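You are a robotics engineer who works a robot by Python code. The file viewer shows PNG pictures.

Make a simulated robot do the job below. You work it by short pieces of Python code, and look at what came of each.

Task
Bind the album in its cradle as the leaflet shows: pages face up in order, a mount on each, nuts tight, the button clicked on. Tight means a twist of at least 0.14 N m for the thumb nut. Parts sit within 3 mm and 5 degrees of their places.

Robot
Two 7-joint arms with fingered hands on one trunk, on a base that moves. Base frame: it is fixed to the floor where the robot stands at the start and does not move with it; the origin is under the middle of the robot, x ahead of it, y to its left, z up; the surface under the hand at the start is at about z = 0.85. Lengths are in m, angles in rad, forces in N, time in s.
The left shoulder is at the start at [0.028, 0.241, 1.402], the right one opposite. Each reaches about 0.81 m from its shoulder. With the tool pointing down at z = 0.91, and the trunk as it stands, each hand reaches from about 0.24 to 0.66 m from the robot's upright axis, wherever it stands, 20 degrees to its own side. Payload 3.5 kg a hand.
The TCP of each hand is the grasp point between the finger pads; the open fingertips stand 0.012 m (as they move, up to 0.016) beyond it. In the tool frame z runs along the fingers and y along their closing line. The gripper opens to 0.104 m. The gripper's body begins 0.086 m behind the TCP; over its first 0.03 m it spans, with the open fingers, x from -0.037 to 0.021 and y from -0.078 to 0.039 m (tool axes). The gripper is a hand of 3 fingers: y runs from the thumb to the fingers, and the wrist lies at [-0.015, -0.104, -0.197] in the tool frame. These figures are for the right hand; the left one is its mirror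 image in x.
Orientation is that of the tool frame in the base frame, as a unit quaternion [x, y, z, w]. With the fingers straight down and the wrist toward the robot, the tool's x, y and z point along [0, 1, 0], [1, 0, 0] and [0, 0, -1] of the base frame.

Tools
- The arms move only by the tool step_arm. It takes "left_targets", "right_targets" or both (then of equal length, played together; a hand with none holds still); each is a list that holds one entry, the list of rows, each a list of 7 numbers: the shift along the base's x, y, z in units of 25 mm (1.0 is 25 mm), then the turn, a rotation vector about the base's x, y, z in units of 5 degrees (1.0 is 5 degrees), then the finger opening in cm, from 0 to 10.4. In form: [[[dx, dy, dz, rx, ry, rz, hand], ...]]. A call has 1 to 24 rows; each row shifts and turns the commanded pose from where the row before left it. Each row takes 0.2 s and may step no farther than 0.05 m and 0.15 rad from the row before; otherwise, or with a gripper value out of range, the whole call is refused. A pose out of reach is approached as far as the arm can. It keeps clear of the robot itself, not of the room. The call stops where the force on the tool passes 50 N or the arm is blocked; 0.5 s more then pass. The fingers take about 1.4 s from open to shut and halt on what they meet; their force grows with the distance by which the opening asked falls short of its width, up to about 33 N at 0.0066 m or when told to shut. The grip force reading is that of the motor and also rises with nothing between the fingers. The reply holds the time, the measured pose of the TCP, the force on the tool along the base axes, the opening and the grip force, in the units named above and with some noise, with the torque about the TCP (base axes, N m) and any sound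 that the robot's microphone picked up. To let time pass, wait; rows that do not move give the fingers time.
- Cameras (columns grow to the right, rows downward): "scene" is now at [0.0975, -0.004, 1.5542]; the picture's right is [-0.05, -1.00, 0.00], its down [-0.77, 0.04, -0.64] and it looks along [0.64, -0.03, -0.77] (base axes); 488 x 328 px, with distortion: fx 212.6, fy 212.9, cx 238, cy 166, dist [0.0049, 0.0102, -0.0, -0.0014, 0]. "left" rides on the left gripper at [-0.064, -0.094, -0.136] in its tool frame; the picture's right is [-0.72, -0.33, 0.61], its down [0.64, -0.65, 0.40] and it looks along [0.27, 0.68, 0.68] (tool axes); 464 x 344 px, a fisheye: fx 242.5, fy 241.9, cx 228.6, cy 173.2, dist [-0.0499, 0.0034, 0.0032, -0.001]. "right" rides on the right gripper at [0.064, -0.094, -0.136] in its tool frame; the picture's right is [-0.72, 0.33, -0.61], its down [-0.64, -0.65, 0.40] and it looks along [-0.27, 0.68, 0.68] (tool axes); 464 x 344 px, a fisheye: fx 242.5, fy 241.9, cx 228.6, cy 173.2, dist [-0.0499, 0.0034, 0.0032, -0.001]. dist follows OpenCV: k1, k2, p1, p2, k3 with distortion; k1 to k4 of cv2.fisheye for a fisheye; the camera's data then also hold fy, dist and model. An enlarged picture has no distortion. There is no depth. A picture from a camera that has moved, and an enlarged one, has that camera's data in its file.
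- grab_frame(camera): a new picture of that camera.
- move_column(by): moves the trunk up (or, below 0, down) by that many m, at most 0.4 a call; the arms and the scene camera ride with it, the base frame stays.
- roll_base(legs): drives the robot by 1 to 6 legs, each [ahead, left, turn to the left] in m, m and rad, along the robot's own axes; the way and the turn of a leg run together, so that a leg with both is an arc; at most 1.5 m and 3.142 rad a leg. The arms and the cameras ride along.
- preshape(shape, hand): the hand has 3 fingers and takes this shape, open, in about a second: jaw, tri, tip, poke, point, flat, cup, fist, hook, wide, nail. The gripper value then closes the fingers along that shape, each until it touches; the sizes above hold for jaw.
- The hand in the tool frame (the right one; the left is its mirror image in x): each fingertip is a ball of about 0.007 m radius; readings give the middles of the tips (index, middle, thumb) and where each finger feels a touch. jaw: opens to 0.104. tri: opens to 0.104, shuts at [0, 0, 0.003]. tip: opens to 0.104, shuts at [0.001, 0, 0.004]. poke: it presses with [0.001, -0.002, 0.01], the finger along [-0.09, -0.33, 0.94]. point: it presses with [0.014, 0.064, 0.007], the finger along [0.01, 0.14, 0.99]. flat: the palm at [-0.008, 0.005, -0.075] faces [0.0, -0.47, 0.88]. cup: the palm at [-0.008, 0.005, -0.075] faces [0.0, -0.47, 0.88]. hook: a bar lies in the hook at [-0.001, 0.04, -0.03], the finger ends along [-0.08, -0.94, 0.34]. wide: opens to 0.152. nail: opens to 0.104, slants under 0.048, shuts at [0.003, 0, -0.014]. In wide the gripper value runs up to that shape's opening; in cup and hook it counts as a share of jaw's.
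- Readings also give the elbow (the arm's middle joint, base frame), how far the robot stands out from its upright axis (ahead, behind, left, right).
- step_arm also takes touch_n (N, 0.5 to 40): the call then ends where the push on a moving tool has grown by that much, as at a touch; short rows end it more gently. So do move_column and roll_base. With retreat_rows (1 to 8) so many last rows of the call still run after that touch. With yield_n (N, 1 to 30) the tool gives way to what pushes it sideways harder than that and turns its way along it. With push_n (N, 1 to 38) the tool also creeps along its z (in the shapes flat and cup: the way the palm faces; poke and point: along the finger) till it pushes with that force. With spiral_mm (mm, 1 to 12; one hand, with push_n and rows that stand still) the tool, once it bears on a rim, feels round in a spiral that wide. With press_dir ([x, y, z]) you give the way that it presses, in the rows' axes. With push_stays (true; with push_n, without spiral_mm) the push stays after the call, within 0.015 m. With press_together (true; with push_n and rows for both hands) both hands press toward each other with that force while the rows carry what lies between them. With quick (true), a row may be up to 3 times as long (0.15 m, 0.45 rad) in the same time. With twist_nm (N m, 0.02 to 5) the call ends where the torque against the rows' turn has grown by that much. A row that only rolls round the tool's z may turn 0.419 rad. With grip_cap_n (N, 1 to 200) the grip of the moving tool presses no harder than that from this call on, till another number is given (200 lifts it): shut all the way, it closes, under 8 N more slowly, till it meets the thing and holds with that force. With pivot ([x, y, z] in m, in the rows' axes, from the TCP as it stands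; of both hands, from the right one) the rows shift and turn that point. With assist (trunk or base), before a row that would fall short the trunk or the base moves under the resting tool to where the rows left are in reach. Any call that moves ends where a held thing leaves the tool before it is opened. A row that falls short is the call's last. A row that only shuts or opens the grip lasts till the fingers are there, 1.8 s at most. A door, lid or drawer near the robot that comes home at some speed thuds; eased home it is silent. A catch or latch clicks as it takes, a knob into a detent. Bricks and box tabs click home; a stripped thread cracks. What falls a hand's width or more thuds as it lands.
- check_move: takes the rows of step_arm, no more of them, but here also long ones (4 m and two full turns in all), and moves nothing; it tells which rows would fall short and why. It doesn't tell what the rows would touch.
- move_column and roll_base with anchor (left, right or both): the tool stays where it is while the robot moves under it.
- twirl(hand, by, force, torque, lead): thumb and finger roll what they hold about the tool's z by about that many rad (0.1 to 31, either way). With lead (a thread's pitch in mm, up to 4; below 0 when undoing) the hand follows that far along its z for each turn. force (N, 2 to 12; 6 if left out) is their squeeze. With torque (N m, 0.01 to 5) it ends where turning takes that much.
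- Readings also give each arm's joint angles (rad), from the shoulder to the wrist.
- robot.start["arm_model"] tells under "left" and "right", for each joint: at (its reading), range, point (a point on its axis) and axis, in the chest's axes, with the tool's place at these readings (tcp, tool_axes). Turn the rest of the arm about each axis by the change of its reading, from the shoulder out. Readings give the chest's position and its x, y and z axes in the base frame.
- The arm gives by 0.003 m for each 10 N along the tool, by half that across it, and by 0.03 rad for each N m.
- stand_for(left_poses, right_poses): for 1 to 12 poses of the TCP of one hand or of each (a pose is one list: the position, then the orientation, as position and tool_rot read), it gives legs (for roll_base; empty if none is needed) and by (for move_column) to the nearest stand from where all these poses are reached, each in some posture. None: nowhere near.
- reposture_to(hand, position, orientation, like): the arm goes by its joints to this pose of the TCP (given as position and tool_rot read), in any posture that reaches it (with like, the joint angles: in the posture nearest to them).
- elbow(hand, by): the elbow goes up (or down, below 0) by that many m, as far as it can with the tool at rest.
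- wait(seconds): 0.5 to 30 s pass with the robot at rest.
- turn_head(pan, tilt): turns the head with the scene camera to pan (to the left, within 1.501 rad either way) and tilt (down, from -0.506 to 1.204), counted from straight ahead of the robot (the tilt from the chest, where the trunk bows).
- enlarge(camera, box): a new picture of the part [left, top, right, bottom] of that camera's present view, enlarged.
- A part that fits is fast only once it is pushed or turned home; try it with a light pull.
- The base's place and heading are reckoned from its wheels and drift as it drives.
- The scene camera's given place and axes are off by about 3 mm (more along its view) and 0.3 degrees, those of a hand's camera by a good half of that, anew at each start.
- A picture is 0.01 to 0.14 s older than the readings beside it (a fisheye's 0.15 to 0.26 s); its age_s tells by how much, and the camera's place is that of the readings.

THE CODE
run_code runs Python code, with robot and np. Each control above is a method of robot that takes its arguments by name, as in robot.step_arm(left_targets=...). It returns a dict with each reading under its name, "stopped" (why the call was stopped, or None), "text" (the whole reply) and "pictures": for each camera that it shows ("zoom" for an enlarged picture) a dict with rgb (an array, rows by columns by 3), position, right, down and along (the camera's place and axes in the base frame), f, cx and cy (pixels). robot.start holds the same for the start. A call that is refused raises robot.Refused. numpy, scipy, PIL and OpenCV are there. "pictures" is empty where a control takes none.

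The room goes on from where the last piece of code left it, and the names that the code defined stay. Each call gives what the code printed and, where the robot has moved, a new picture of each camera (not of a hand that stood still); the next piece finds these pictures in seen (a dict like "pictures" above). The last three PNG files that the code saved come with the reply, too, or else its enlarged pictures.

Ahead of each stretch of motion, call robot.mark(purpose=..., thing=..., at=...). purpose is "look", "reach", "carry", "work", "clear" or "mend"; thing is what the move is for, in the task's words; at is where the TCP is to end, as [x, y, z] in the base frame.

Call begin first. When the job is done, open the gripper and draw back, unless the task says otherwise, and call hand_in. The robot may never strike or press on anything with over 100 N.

Request:
begin()

```text
The code runs in /workdir/runs/start0.
time: 0.0
left_position: [0.4183, 0.1274, 1.155]
left_tool_rot: [0.707, 0.707, -0.001, 0.0]
left_contact_force: [0.3, 0.2, 0.4]
left_moment: [0.0, 0.02, 0.02]
left_opening: 0.1039
left_finger_force: 0.1
left_shape: jaw
left_fingertips: [[-0.0063, 0.0587, 0.003], [0.0109, 0.0586, 0.0042], [-0.0001, -0.0593, 0.0025]]
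left_joint angles: [0.475, 0.157, -0.487, 2.239, 0.049, -1.993, 0.527]
left_elbow: [0.1808, 0.2763, 1.1451]
right_position: [0.4885, -0.2875, 1.1036]
right_tool_rot: [0.707, 0.707, 0.0, 0.001]
right_contact_force: [0.4, 0.5, -0.4]
right_moment: [0.0, 0.0, 0.0]
right_opening: 0.1036
right_finger_force: 0.0
right_shape: jaw
right_fingertips: [[0.0057, 0.0583, 0.003], [-0.0112, 0.0588, 0.0037], [-0.0011, -0.0586, 0.0016]]
right_joint angles: [0.469, 0.7, -0.38, 1.941, 0.543, -1.45, 0.525]
right_elbow: [0.1537, -0.4263, 1.2011]
trunk travel left (down, up): [-0.497, 0.257]
robot x, y, heading: [-0.0008, -0.0008, -0.001]
stands out: [0.565, 0.24, 0.34, 0.503]
chest position: [0.0095, -0.0002, 1.4031]
chest axes: [[0.9997, 0.0, -0.0235], [0.0, 1.0, 0.0], [0.0235, 0.0, 0.9997]]
head pan, tilt: [-0.052, 0.88]
at 0 s; pictures: scene, right, left
```

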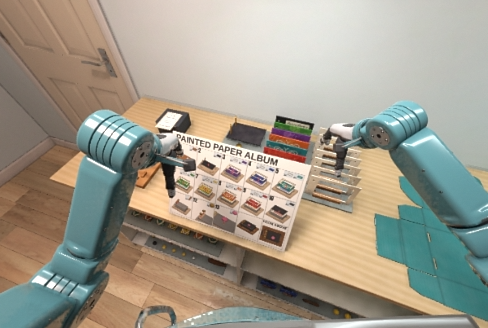

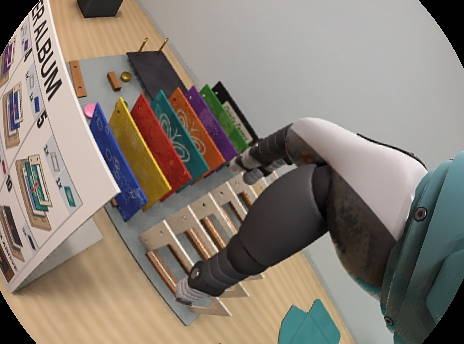

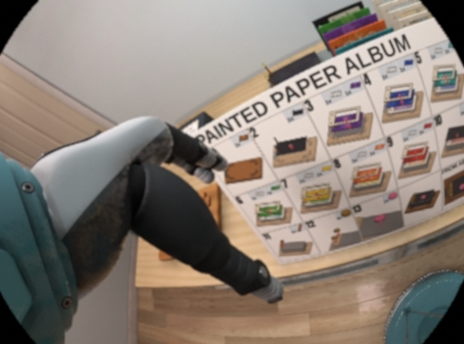

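```python
from PIL import Image
import cv2, json
print({k:(type(v)) for k,v in robot.start.items()})
def save(p,name,scale=1):
    im=Image.fromarray(p['rgb'] if isinstance(p,dict) else p)
    if scale!=1: im=im.resize((int(im.width*scale),int(im.height*scale)),Image.LANCZOS)
    im.save(name)
r=robot.enlarge(camera='scene',box=[160,125,320,260])
z=r['pictures']['zoom']; print({k:(v if k!='rgb' else v.shape) for k,v in z.items()})
save(z,'a.png')
r=robot.enlarge(camera='scene',box=[220,100,380,220])
save(r['pictures']['zoom'],'b.png')
print({k:(v if k!='rgb' else v.shape) for k,v in robot.start['pictures']['left'].items()})
print(robot.start['arm_model'])
```

```text
{'stopped': <class 'NoneType'>, 'text': <class 'str'>, 'time': <class 'float'>, 'left_position': <class 'list'>, 'left_tool_rot': <class 'list'>, 'left_contact_force': <class 'list'>, 'left_moment': <class 'list'>, 'left_opening': <class 'float'>, 'left_finger_force': <class 'float'>, 'left_shape': <class 'str'>, 'left_fingertips': <class 'list'>, 'left_joint angles': <class 'list'>, 'left_elbow': <class 'list'>, 'right_position': <class 'list'>, 'right_tool_rot': <class 'list'>, 'right_contact_force': <class 'list'>, 'right_moment': <class 'list'>, 'right_opening': <class 'float'>, 'right_finger_force': <class 'float'>, 'right_shape': <class 'str'>, 'right_fingertips': <class 'list'>, 'right_joint angles': <class 'list'>, 'right_elbow': <class 'list'>, 'trunk travel left (down, up)': <class 'list'>, 'robot x, y, heading': <class 'list'>, 'stands out': <class 'list'>, 'chest position': <class 'list'>, 'chest axes': <class 'list'>, 'head pan, tilt': <class 'list'>, 'pictures': <class 'dict'>, 'arm_model': <class 'dict'>}
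{'position': array([ 0.0975, -0.004 ,  1.5542]), 'right': array([-0.0523, -0.9986,  0.    ]), 'down': array([-0.7695,  0.0403, -0.6374]), 'along': array([ 0.6365, -0.0333, -0.7706]), 'f': 517.1, 'cx': 238.8, 'cy': 99.4, 'age_s': 0.092, 'rgb': (327, 488, 3)}
{'position': array([0.3235, 0.0636, 1.2918]), 'right': array([-0.3257, -0.7197, -0.6131]), 'down': array([-0.6528,  0.6402, -0.4049]), 'along': array([ 0.684 ,  0.2683, -0.6784]), 'f': 242.5, 'cx': 228.6, 'cy': 173.2, 'fy': 241.9, 'dist': array([-0.0499,  0.0034,  0.0032, -0.001 ]), 'model': 'fisheye', 'age_s': 0.21, 'rgb': (344, 464, 3)}
{'left': {'at': [0.47421, 0.15621, -0.48695, 2.23908, 0.04817, -1.99386, 0.52761], 'range': [[-1.15192, 2.96706], [-0.40143, 2.56563], [-2.56563, 2.56563], [0.03491, 2.51327], [-2.86234, 2.86234], [-2.00713, 2.00713], [-3.00197, 3.00197]], 'point': [[0.02, 0.1735, 0.0], [0.02, 0.2405, 0.0], [0.0608, 0.2546, -0.0795], [0.1796, 0.2742, -0.2553], [0.2367, 0.2285, -0.1969], [0.3056, 0.1416, -0.0435], [0.3397, 0.1416, -0.0866]], 'axis': [[0.0, -1.0, 0.0], [0.8897, 0.0, 0.4566], [-0.451, -0.1556, 0.8788], [-0.3536, -0.873, -0.336], [-0.3637, 0.4593, -0.8104], [-0.3946, -0.8641, -0.3125], [-0.6201, -0.0006, 0.7845]], 'slides': [False, False, False, False, False, False, False], 'tcp': [0.4146, 0.1266, -0.2383], 'tool_axes': [[-0.0004, 1.0, 0.0004], [0.9997, 0.0004, 0.0231], [0.0231, 0.0004, -0.9997]]}, 'right': {'at': [0.46914, 0.70058, -0.38083, 1.94116, 0.54262, -1.45072, 0.525], 'range': [[-1.15192, 2.96706], [-0.40143, 2.56563], [-2.56563, 2.56563], [0.03491, 2.51327], [-2.86234, 2.86234], [-2.00713, 2.00713], [-3.00197, 3.00197]], 'point': [[0.02, -0.1735, 0.0], [0.02, -0.2405, 0.0], [0.0513, -0.2989, -0.0617], [0.1512, -0.4268, -0.1997], [0.2368, -0.3967, -0.1767], [0.3783, -0.3024, -0.0937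], [0.4124, -0.3024, -0.1368]], 'axis': [[0.0, -1.0, 0.0], [-0.8919, 0.0, -0.4522], [0.3456, -0.6447, -0.6818], [0.0609, -0.7097, 0.7019], [0.7478, 0.4982, 0.4389], [0.3935, -0.8649, 0.3115], [0.6205, -0.0001, -0.7842]], 'slides': [False, False, False, False, False, False, False], 'tcp': [0.4874, -0.2874, -0.2884], 'tool_axes': [[-0.0005, 1.0, -0.0005], [0.9997, 0.0006, 0.0236], [0.0236, -0.0005, -0.9997]]}}
at 0 s; pictures: a.png, b.png
```

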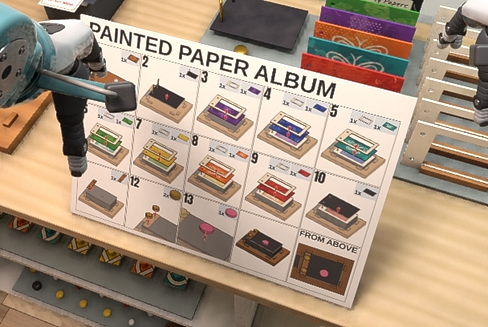

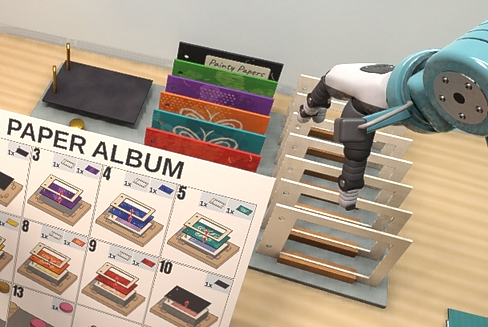

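```python
def zoom(cam,box,name=None,scale=2):
    r=robot.enlarge(camera=cam,box=[float(b) for b in box]); z=r['pictures']['zoom']
    if name: save(z,name,scale)
    return z
zoom('scene',[170,140,245,190],'a.png')
zoom('scene',[235,160,310,210],'b.png')
zoom('scene',[165,178,240,228],'c.png')
```

```text
at 0 s; pictures: a.png, b.png, c.png
```

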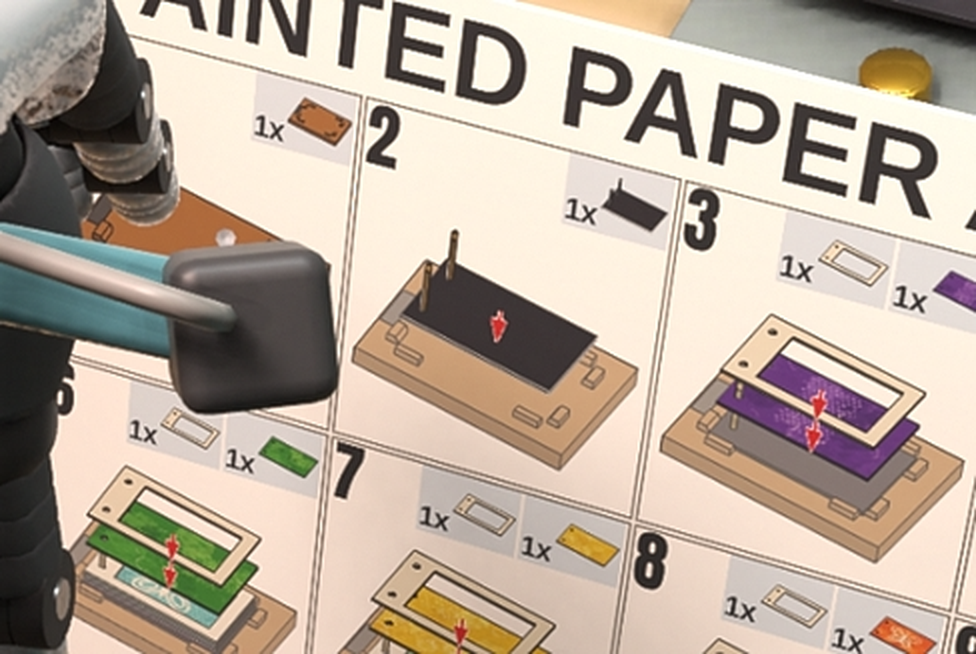

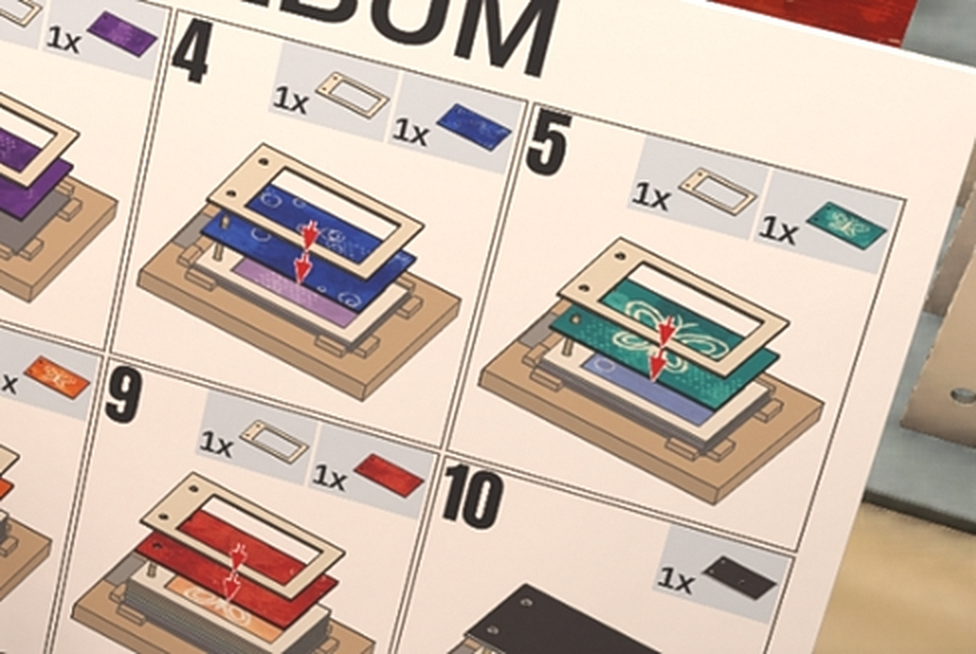

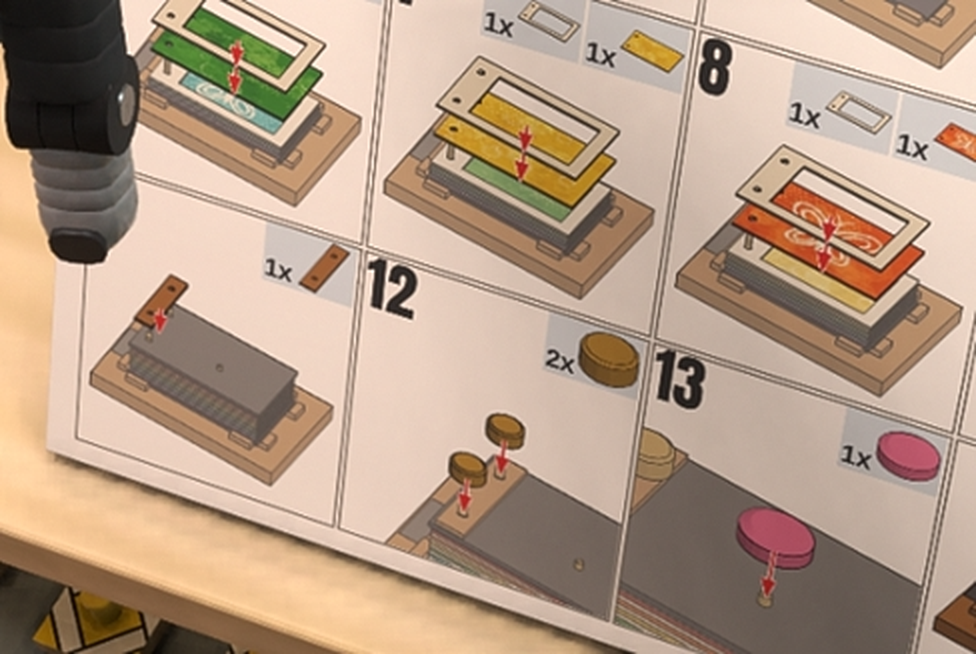

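```python
zoom('scene',[225,200,300,255],'a.png')
zoom('left',[205,120,335,215],'b.png')
zoom('left',[250,185,380,280],'c.png')
```

```text
at 0 s; pictures: a.png, b.png, c.png
```

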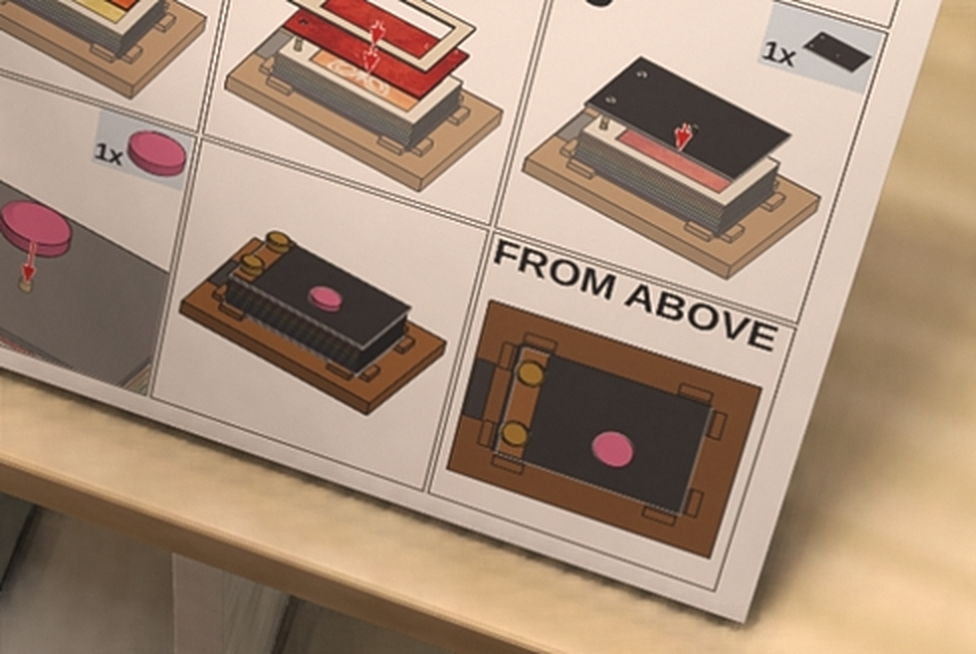

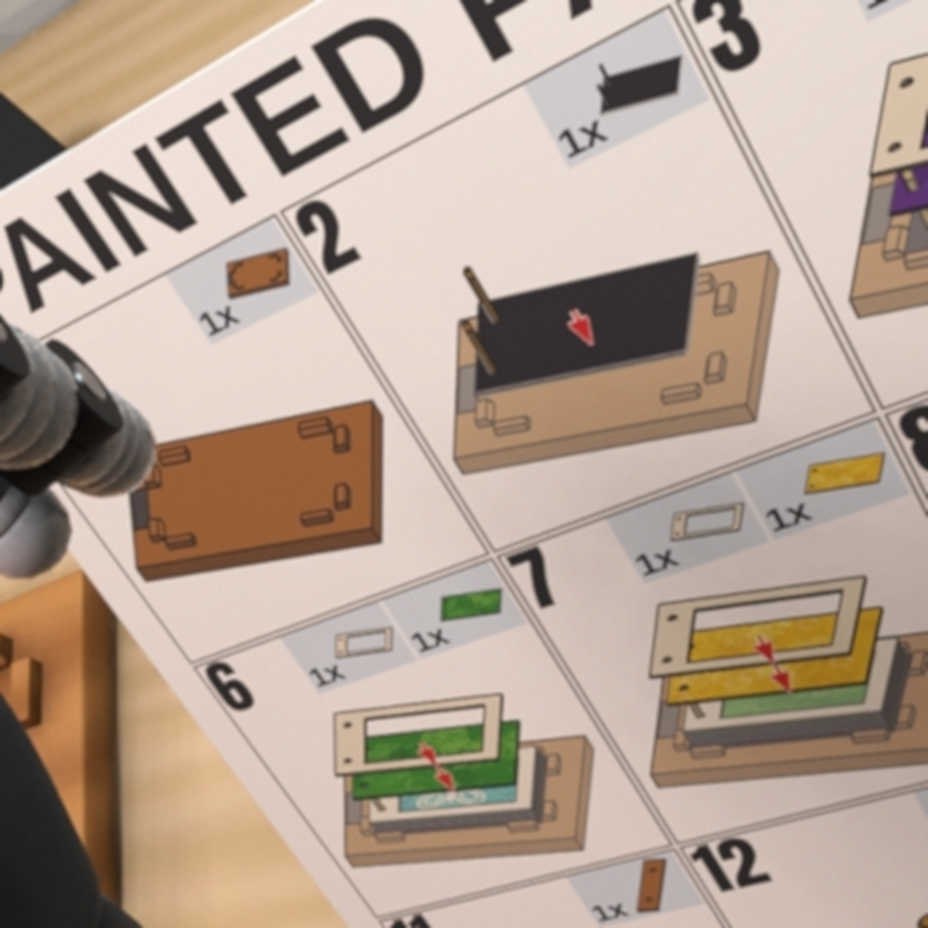

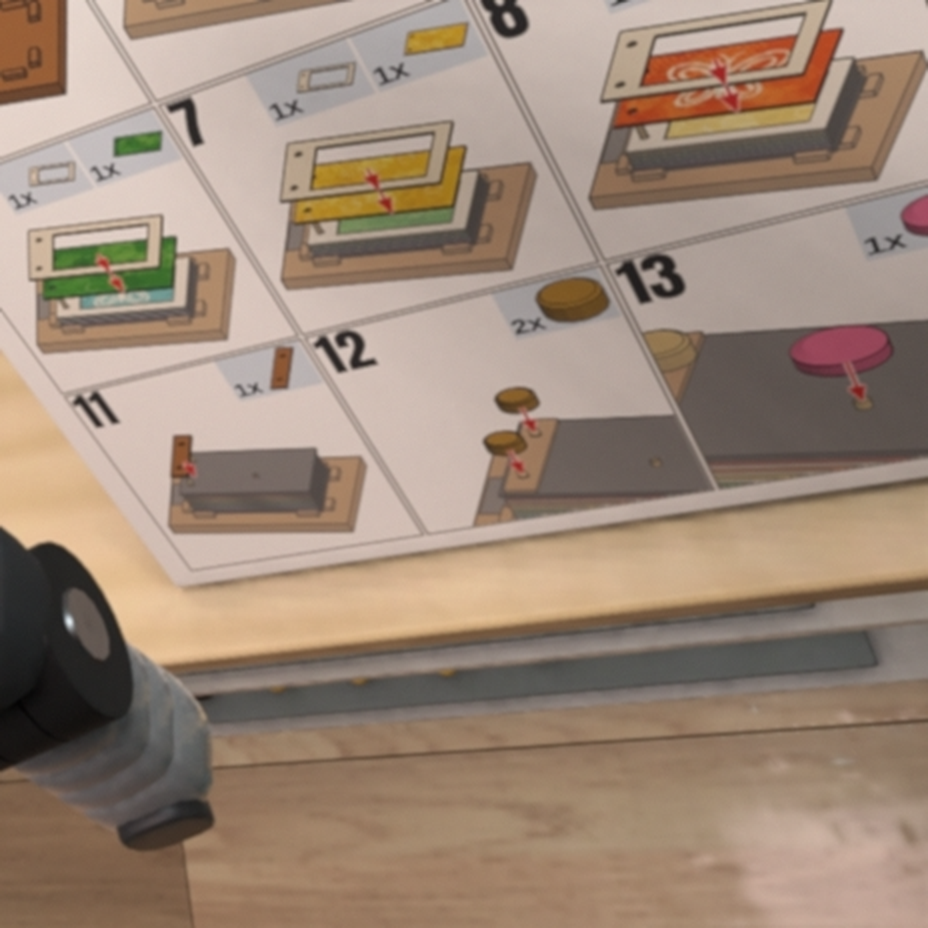

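```python
zoom('right',[50,20,200,170],'a.png')
zoom('right',[70,70,270,270],'b.png')
zoom('scene',[110,90,230,200],'c.png')
```

```text
at 0 s; pictures: a.png, b.png, c.png
```

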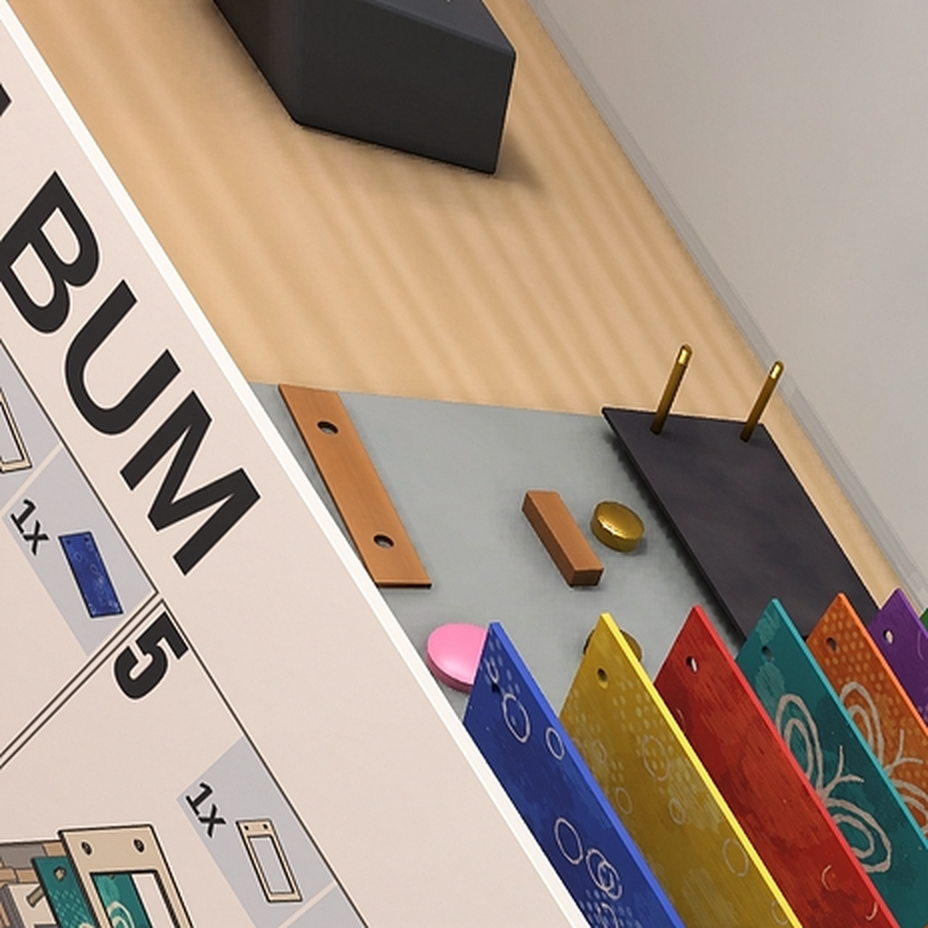

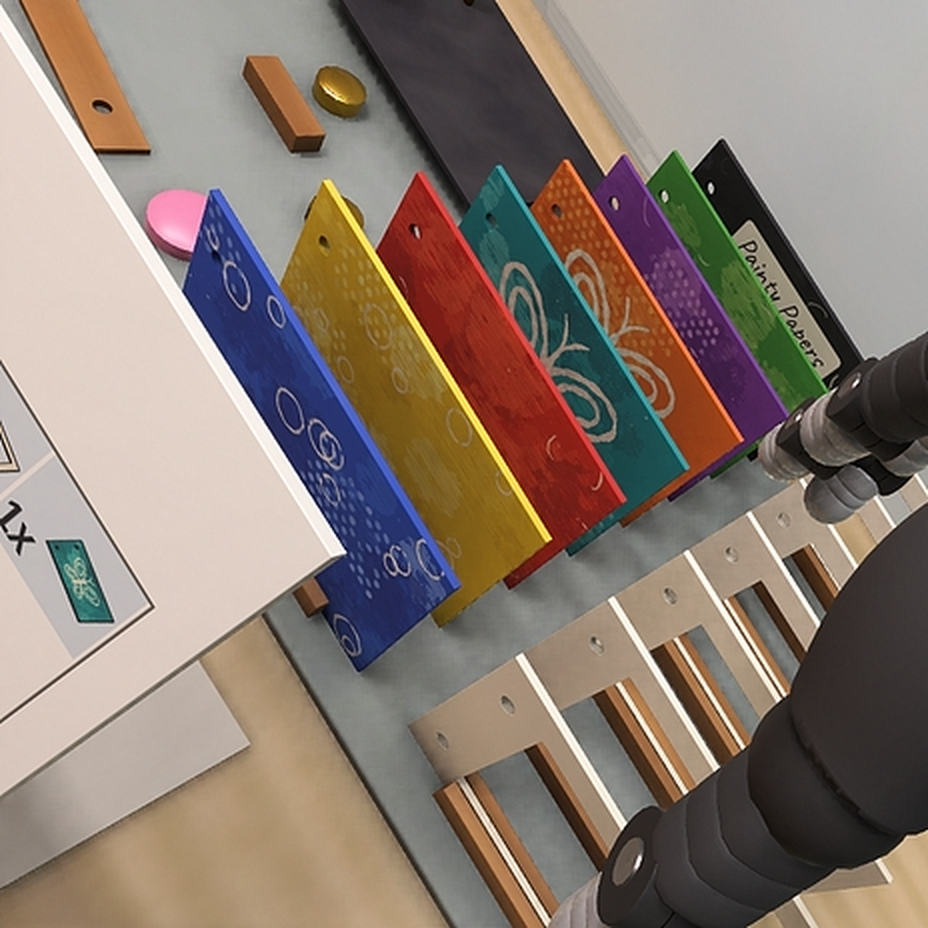

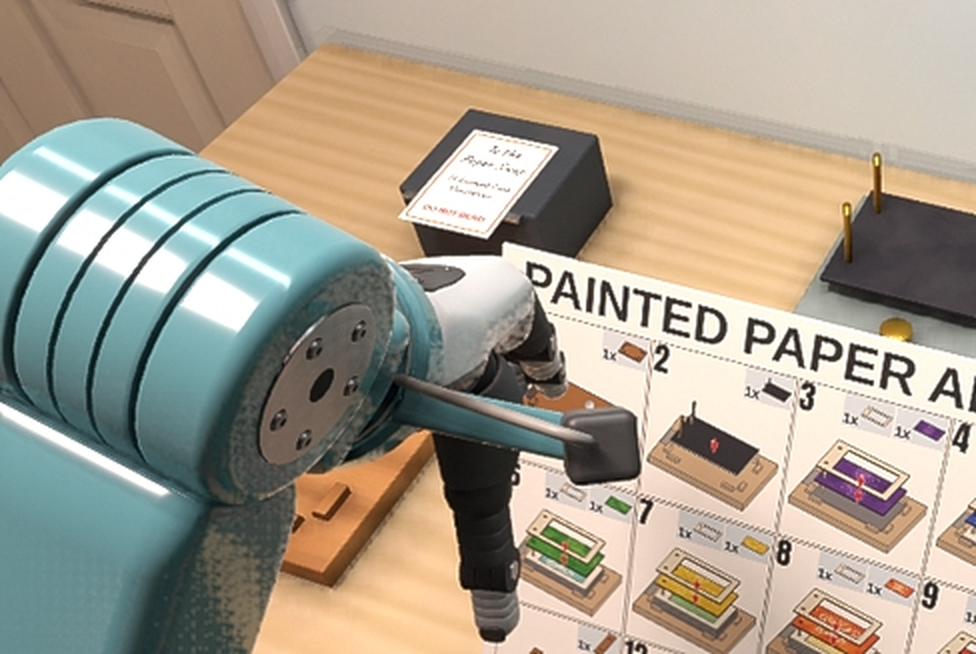

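```python
zoom('scene',[0,0,488,328],'a.png')
zoom('scene',[255,105,330,170],'b.png')
zoom('left',[90,130,290,330],'c.png')
```

```text
at 0 s; pictures: a.png, b.png, c.png
```

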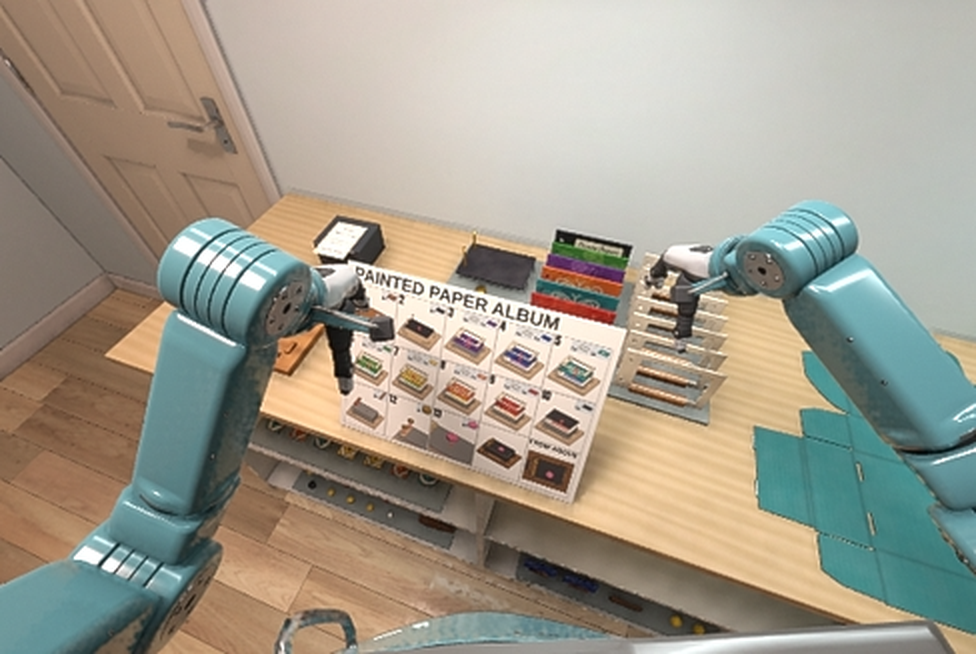

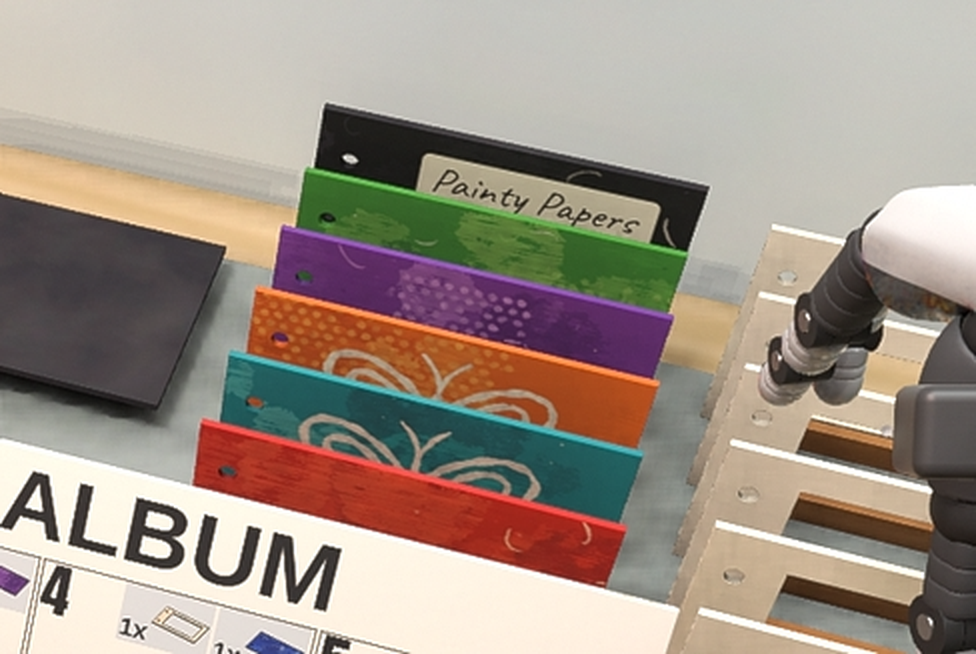

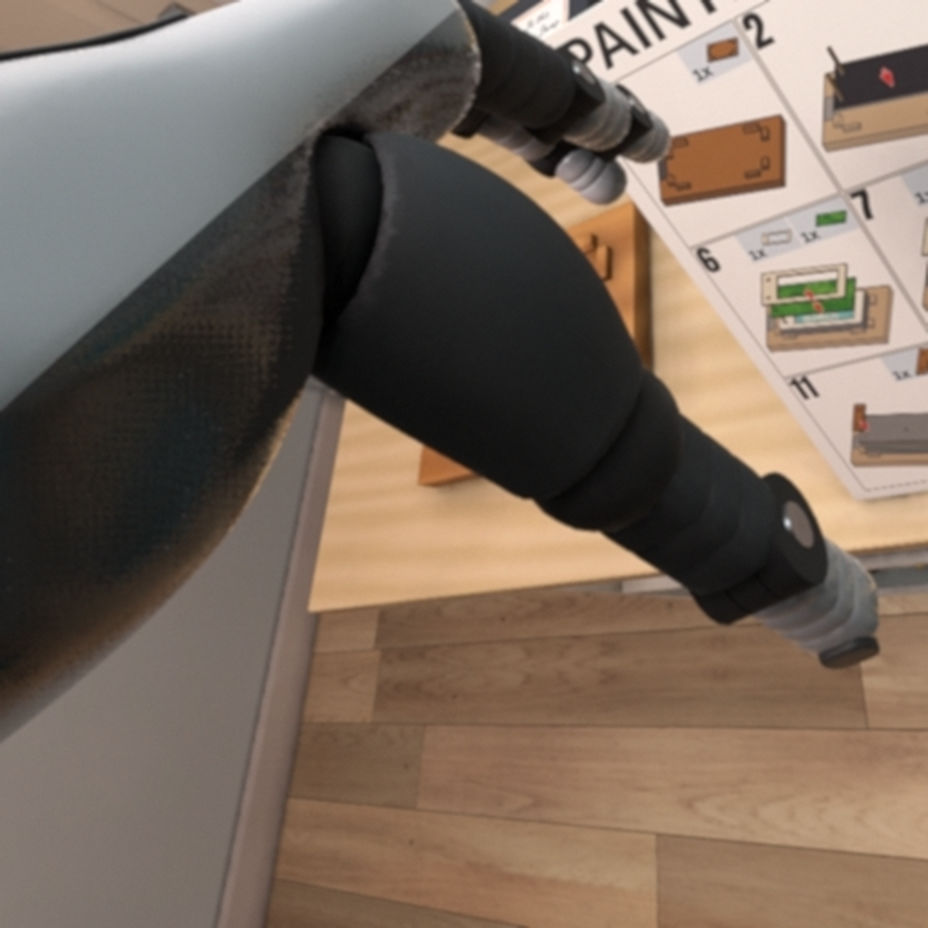

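```python
from scipy.spatial.transform import Rotation as Rot
np.set_printoptions(precision=4,suppress=True,linewidth=160)
def ray(p,u,v):
    f=p['f']; fy=p.get('fy',f); x=(u-p['cx'])/f; y=(v-p['cy'])/fy
    if p.get('model')=='fisheye':
        K=np.array([[f,0,p['cx']],[0,fy,p['cy']],[0,0,1.]])
        td=np.hypot(x,y); k=p['dist']; t=td
        for _ in range(20):
            t-= (t*(1+k[0]*t**2+k[1]*t**4+k[2]*t**6+k[3]*t**8)-td)/(1+3*k[0]*t**2+5*k[1]*t**4+7*k[2]*t**6+9*k[3]*t**8)
        s=np.sin(t)/max(td,1e-9); d=np.array([x*s,y*s,np.cos(t)])
    elif 'dist' in p:
        K=np.array([[f,0,p['cx']],[0,fy,p['cy']],[0,0,1.]])
        x,y=cv2.undistortPoints(np.array([[[u,v]]],float),K,np.array(p['dist'],float))[0,0]
        d=np.array([x,y,1.])
    else: d=np.array([x,y,1.])
    d=d[0]*p['right']+d[1]*p['down']+d[2]*p['along']
    return np.array(p['position']),d/np.linalg.norm(d)
def onz(p,u,v,z):
    o,d=ray(p,u,v); return o+d*(z-o[2])/d[2]
def proj(p,P):
    P=np.atleast_2d(P)-p['position']; c=np.stack([P@p['right'],P@p['down'],P@p['along']],1)
    f=p['f']; fy=p.get('fy',f)
    if p.get('model')=='fisheye':
        r=np.hypot(c[:,0],c[:,1]); t=np.arctan2(r,c[:,2]); k=p['dist']
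        td=t*(1+k[0]*t**2+k[1]*t**4+k[2]*t**6+k[3]*t**8); x=c[:,0]/r*td; y=c[:,1]/r*td
    else:
        x=c[:,0]/c[:,2]; y=c[:,1]/c[:,2]
        if 'dist' in p:
            k1,k2,p1,p2,k3=p['dist']; r2=x*x+y*y; s=1+k1*r2+k2*r2**2+k3*r2**3
            x,y=x*s+2*p1*x*y+p2*(r2+2*x*x), y*s+p1*(r2+2*y*y)+2*p2*x*y
    return np.stack([x*f+p['cx'],y*fy+p['cy']],1).squeeze()
def tri(*rays):
    A=np.zeros((3,3)); b=np.zeros(3)
    for o,d in rays:
        M=np.eye(3)-np.outer(d,d); A+=M; b+=M@o
    P=np.linalg.solve(A,b)
    return P,[float(np.linalg.norm(np.cross(P-o,d))) for o,d in rays]
def U(u,v,s=2): return ((u+.5)/s-.5,(v+.5)/s-.5)
S0=zoom('scene',[0,0,488,328])
for n,(u,v) in dict(tfl=(106,355),tf2=(858,622),tbl=(287,194),leafbl=(343,426),leafbr=(572,503),matfr=(709,423),cradle_fr=(289,373)).items():
    print(n,onz(S0,*U(u,v),0.85))
Sp=zoom('scene',[255,105,330,170]); Rp=zoom('right',[70,70,270,270]); Rq=zoom('right',[50,20,200,170]); Sq=zoom('scene',[110,90,230,200])
for n,a,b in [('coverTL',(325,104),(724,140)),('greenTL',(305,168),(676,151)),('purpleTL',(282,226),(625,155)),('orangeTL',(256,287),(566,160)),('tealTL',(230,351),(498,166)),('redTL',(202,420),(419,173)),('orangeTR',(659,380),(744,439)),('tealTR',(642,451),(689,468)),('redTR',(627,524),(626,498))]:
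    print(n,tri(ray(Sp,*U(*a)),ray(Rp,*U(*b))))
for n,a,b in [('post1',(846,204),(685,347)),('post2',(877,154),(778,363)),('bc',(821,279),(603,409))]:
    print(n,tri(ray(Sq,*U(*a)),ray(Rq,*U(*b))))
print('leaf TR',tri(ray(S0,*U(627,327)),ray(Rp,*U(343,553))))
```

```text
tfl [0.6574 0.7312 0.85  ]
tf2 [ 0.1373 -0.5246  0.85  ]
tbl [1.228 0.498 0.85 ]
leafbl [0.4713 0.2234 0.85  ]
leafbr [ 0.3152 -0.164   0.85  ]
matfr [ 0.4425 -0.4393  0.85  ]
cradle_fr [0.593  0.3474 0.85  ]
coverTL (array([ 0.865 , -0.2154,  0.9685]), [0.0003635936694006679, 0.0003635936694004735])
greenTL (array([ 0.826 , -0.2006,  0.9646]), [0.00016698781697073873, 0.0001669878169707697])
purpleTL (array([ 0.787 , -0.1843,  0.9658]), [3.4232361158201266e-05, 3.423236115839696e-05])
orangeTL (array([ 0.7499, -0.1679,  0.9656]), [0.00020060686130267153, 0.00020060686130258794])
tealTL (array([ 0.7116, -0.1517,  0.9664]), [0.0005697427338561462, 0.0005697427338562905])
redTL (array([ 0.6738, -0.1357,  0.9667]), [0.000586298282078956, 0.0005862982820791646])
orangeTR (array([ 0.6887, -0.3178,  0.9648]), [0.00023440756882105415, 0.00023440756882073426])
tealTR (array([ 0.6518, -0.3018,  0.9634]), [0.0005858856166908793, 0.00058588561669074])
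redTR (array([ 0.6091, -0.2832,  0.9706]), [0.00038559833188018486, 0.0003855983318803199])
post1 (array([ 0.8577, -0.0091,  0.9322]), [0.00033503934970303273, 0.00033503934970300855])
post2 (array([ 0.9164, -0.0352,  0.9329]), [0.0005383354339393134, 0.0005383354339397432])
bc (array([0.8407, 0.0127, 0.8726]), [3.0059564294304875e-05, 3.0059564293879546e-05])
leaf TR (array([ 0.4512, -0.2195,  1.1205]), [0.0022103019865979093, 0.0022103019865979895])
at 0 s; pictures: 018_zoom.png, 019_zoom.png, 020_zoom.png
```

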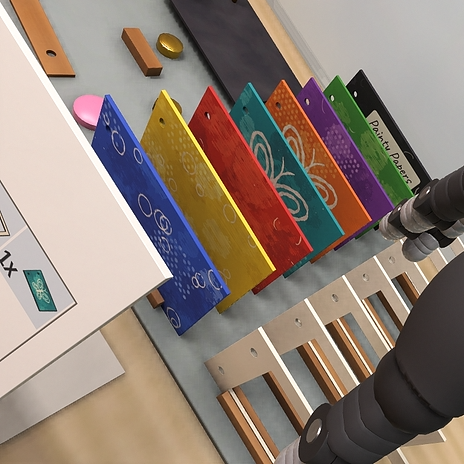

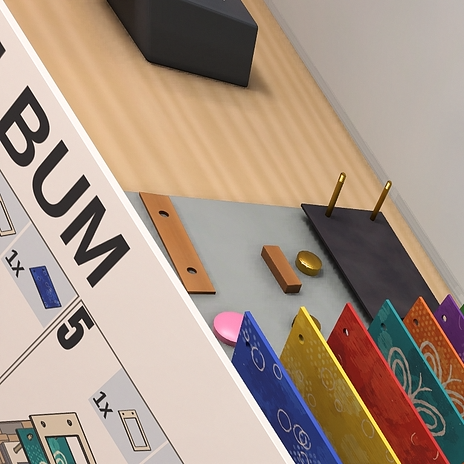

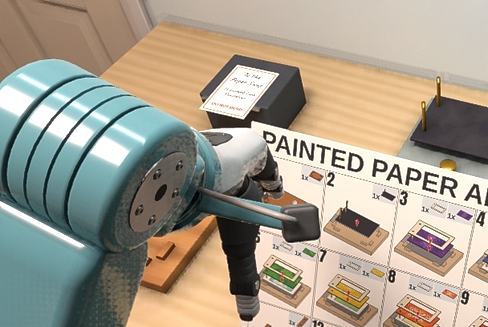

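```python
import time
th=np.radians(-22.6); A=np.array([np.cos(th),np.sin(th),0]); B=np.array([-np.sin(th),np.cos(th),0]); Z=np.array([0,0,1.])
RT=np.stack([A,B,Z],1)
def T(P): return np.asarray(P)@RT     # base->table coords
def W(p): return np.asarray(p)@RT.T   # table->base coords
L1=zoom('left',[290,200,464,344],'a.png')
S1=zoom('scene',[110,190,400,328],'b.png')
R1=zoom('right',[0,130,240,344],'c.png')
print([m for m in dir(robot) if not m.startswith('_')])
```

```text
['Refused', 'start']
at 0 s; pictures: a.png, b.png, c.png
```

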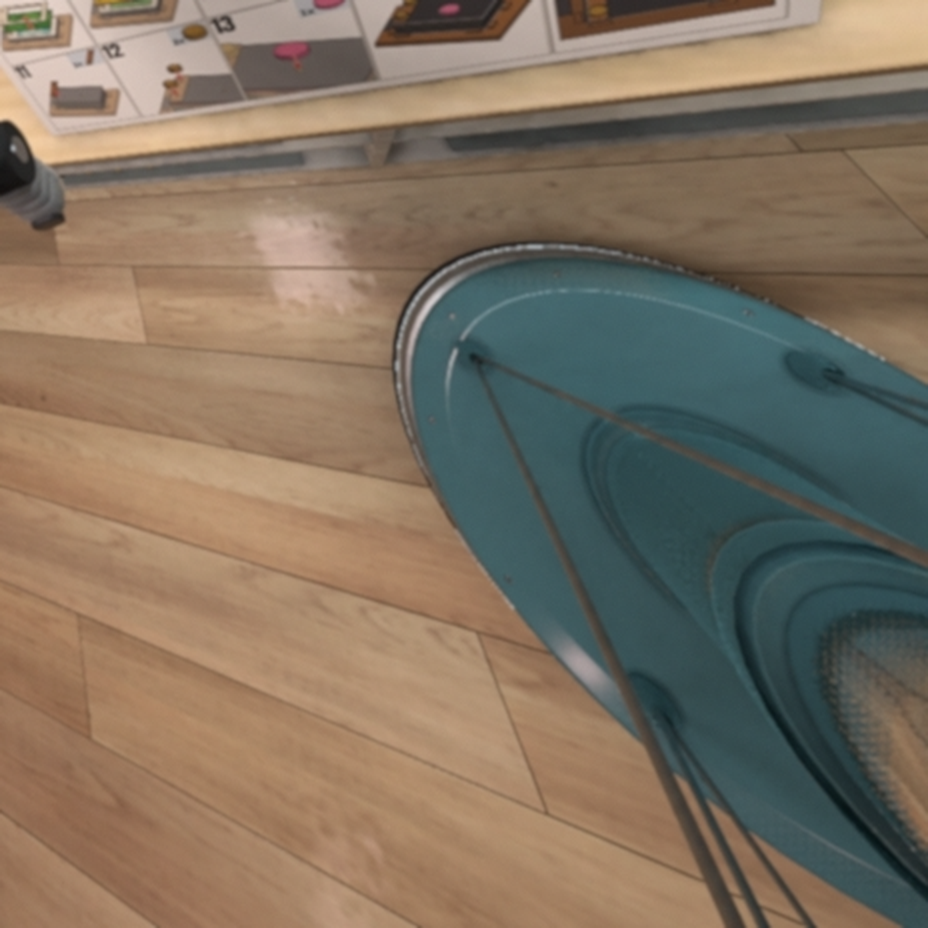

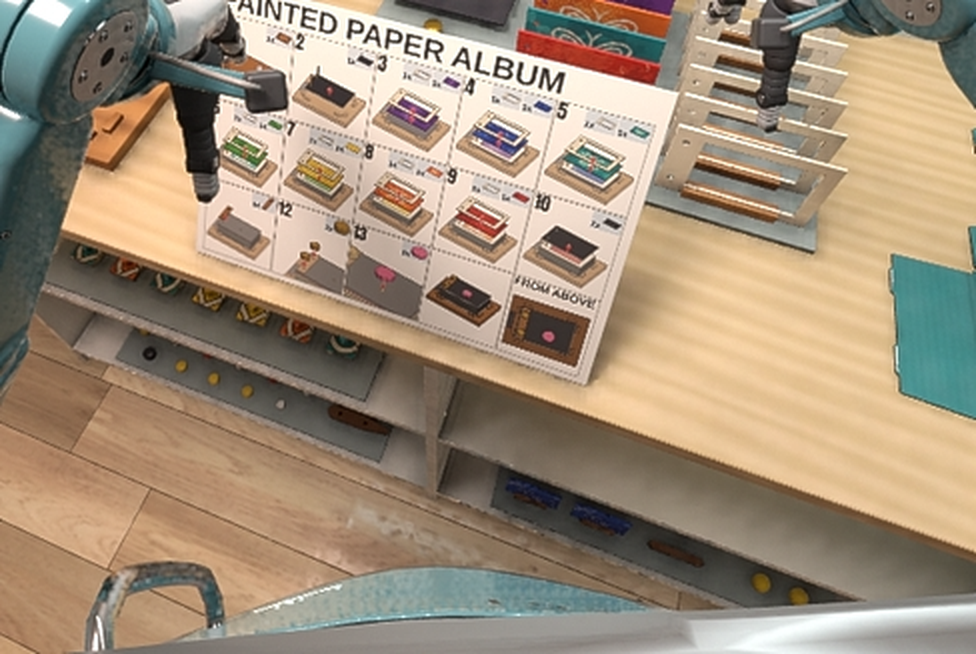

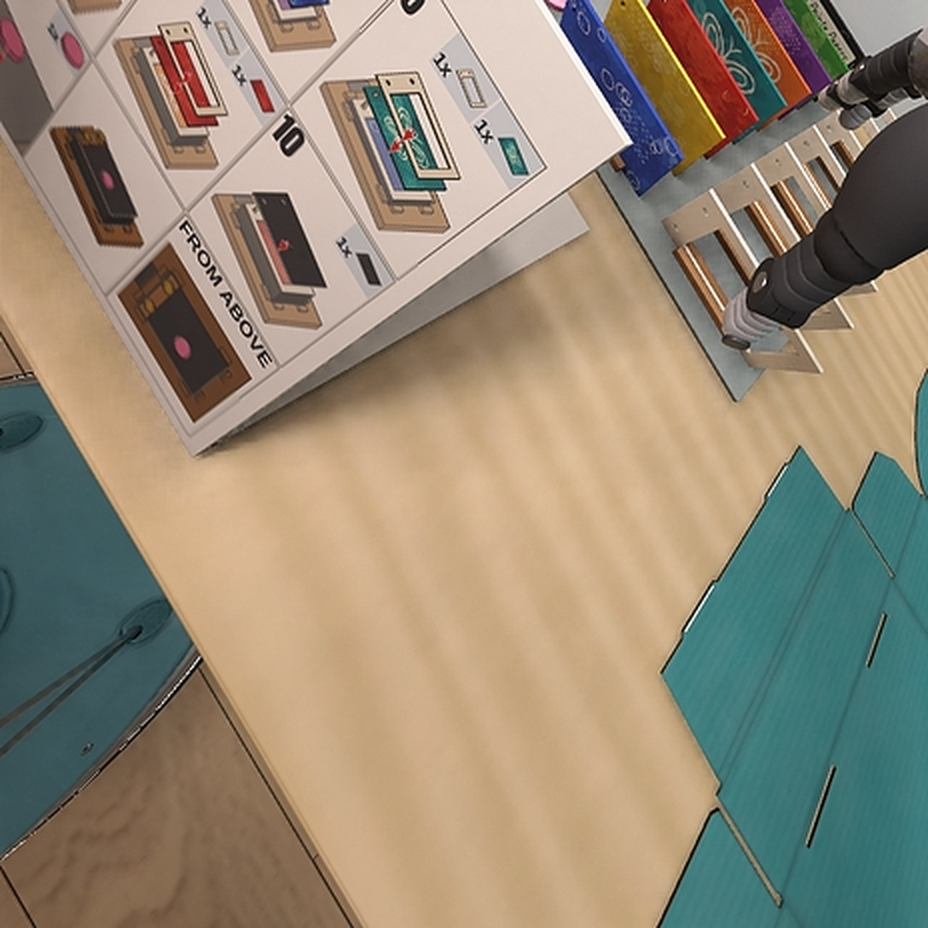

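```python
print('divider bottom',T(onz(S1,*U(433,497),0.0)),T(onz(S1,*U(433,497),0.05)),T(onz(S1,*U(433,497),0.1)))
print('divider by tri',[T(x) if i==0 else x for i,x in enumerate(tri(ray(S1,*U(431,495)),ray(L1,*U(377,166))))])
print('cab left',T(onz(S1,*U(73,352),0.0)))
for uv in [(540,243),(393,350),(440,520),(700,270),(560,665)]:
    print('base',[ (np.round(onz(L1,*U(*uv),z)[:2],3), round(np.hypot(*onz(L1,*U(*uv),z)[:2]),3)) for z in (0.15,0.25)])
print('leaf foot',T(onz(R1,*U(589,229),0.85)),T(onz(R1,*U(195,455),0.85)),'mat',T(onz(R1,*U(738,402),0.85)))
print('table edge',T(onz(R1,*U(200,655),0.85)),T(onz(R1,*U(362,925),0.85)),T(onz(R1,*U(5,305),0.85)))
print('leaf TL',T(tri(ray(Sq,*U(503,243)),ray(Sq,*U(503,243.001)))[0]) if 0 else T(onz(Sq,*U(503,243),1.12)))
print('box',T(tri(ray(Sq,*U(598,134)),ray(Rq,*U(515,52)))[0]),T(tri(ray(Sq,*U(612,204)),ray(Rq,*U(496,172)))[0]))
def Rtool(zv,yv):
    zv=np.array(zv,float); zv/=np.linalg.norm(zv); yv=np.array(yv,float); yv-=zv*(yv@zv); yv/=np.linalg.norm(yv)
    return np.stack([np.cross(yv,zv),yv,zv],1)
def pose(p,R): return list(W(p))+list(Rot.from_matrix(RT@R).as_quat())
Rd=Rtool([0,0,-1],[1,0,0])
for nm,kw in [('far page R',dict(right_poses=[pose([0.881,0.05,0.95],Rd)])),('both',dict(right_poses=[pose([0.881,0.05,0.95],Rd),pose([0.85,-0.15,0.95],Rd)],left_poses=[pose([0.5,0.66,0.9],Rd)]))]:
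    r=robot.stand_for(**kw); print(nm,r['text'])
```

```text
divider bottom [0.3613 0.1248 0.    ] [0.3526 0.1219 0.05  ] [0.3439 0.1189 0.1   ]
divider by tri [array([0.3602, 0.1256, 0.0302]), [0.0030411195736135045, 0.003041119573613493]]
cab left [0.3624 0.9523 0.    ]
base [(array([ 0.219, -0.102]), np.float64(0.241)), (array([ 0.228, -0.087]), np.float64(0.244))]
base [(array([0.178, 0.155]), np.float64(0.236)), (array([0.191, 0.147]), np.float64(0.241))]
base [(array([0.024, 0.246]), np.float64(0.247)), (array([0.05, 0.23]), np.float64(0.236))]
base [(array([ 0.143, -0.206]), np.float64(0.25)), (array([ 0.159, -0.182]), np.float64(0.242))]
base [(array([-0.092,  0.229]), np.float64(0.247)), (array([-0.055,  0.214]), np.float64(0.221))]
leaf foot [ 0.5427 -0.0301  0.85  ] [ 0.3487 -0.0304  0.85  ] mat [ 0.5701 -0.2367  0.85  ]
table edge [ 0.3268 -0.1107  0.85  ] [ 0.3271 -0.2518  0.85  ] [0.3291 0.0745 0.85  ]
leaf TL [0.4949 0.3897 1.12  ]
box [0.8221 0.5488 0.921 ] [0.8241 0.5507 0.8479]
far page R legs: [[0.075, 0.0, 0.0], [0.0, 0.0, 0.524]]
by: -0.3
both legs: [[0.15, 0.15, 0.0], [0.0, 0.0, 0.262]]
by: -0.3
at 0 s; pictures: scene
```

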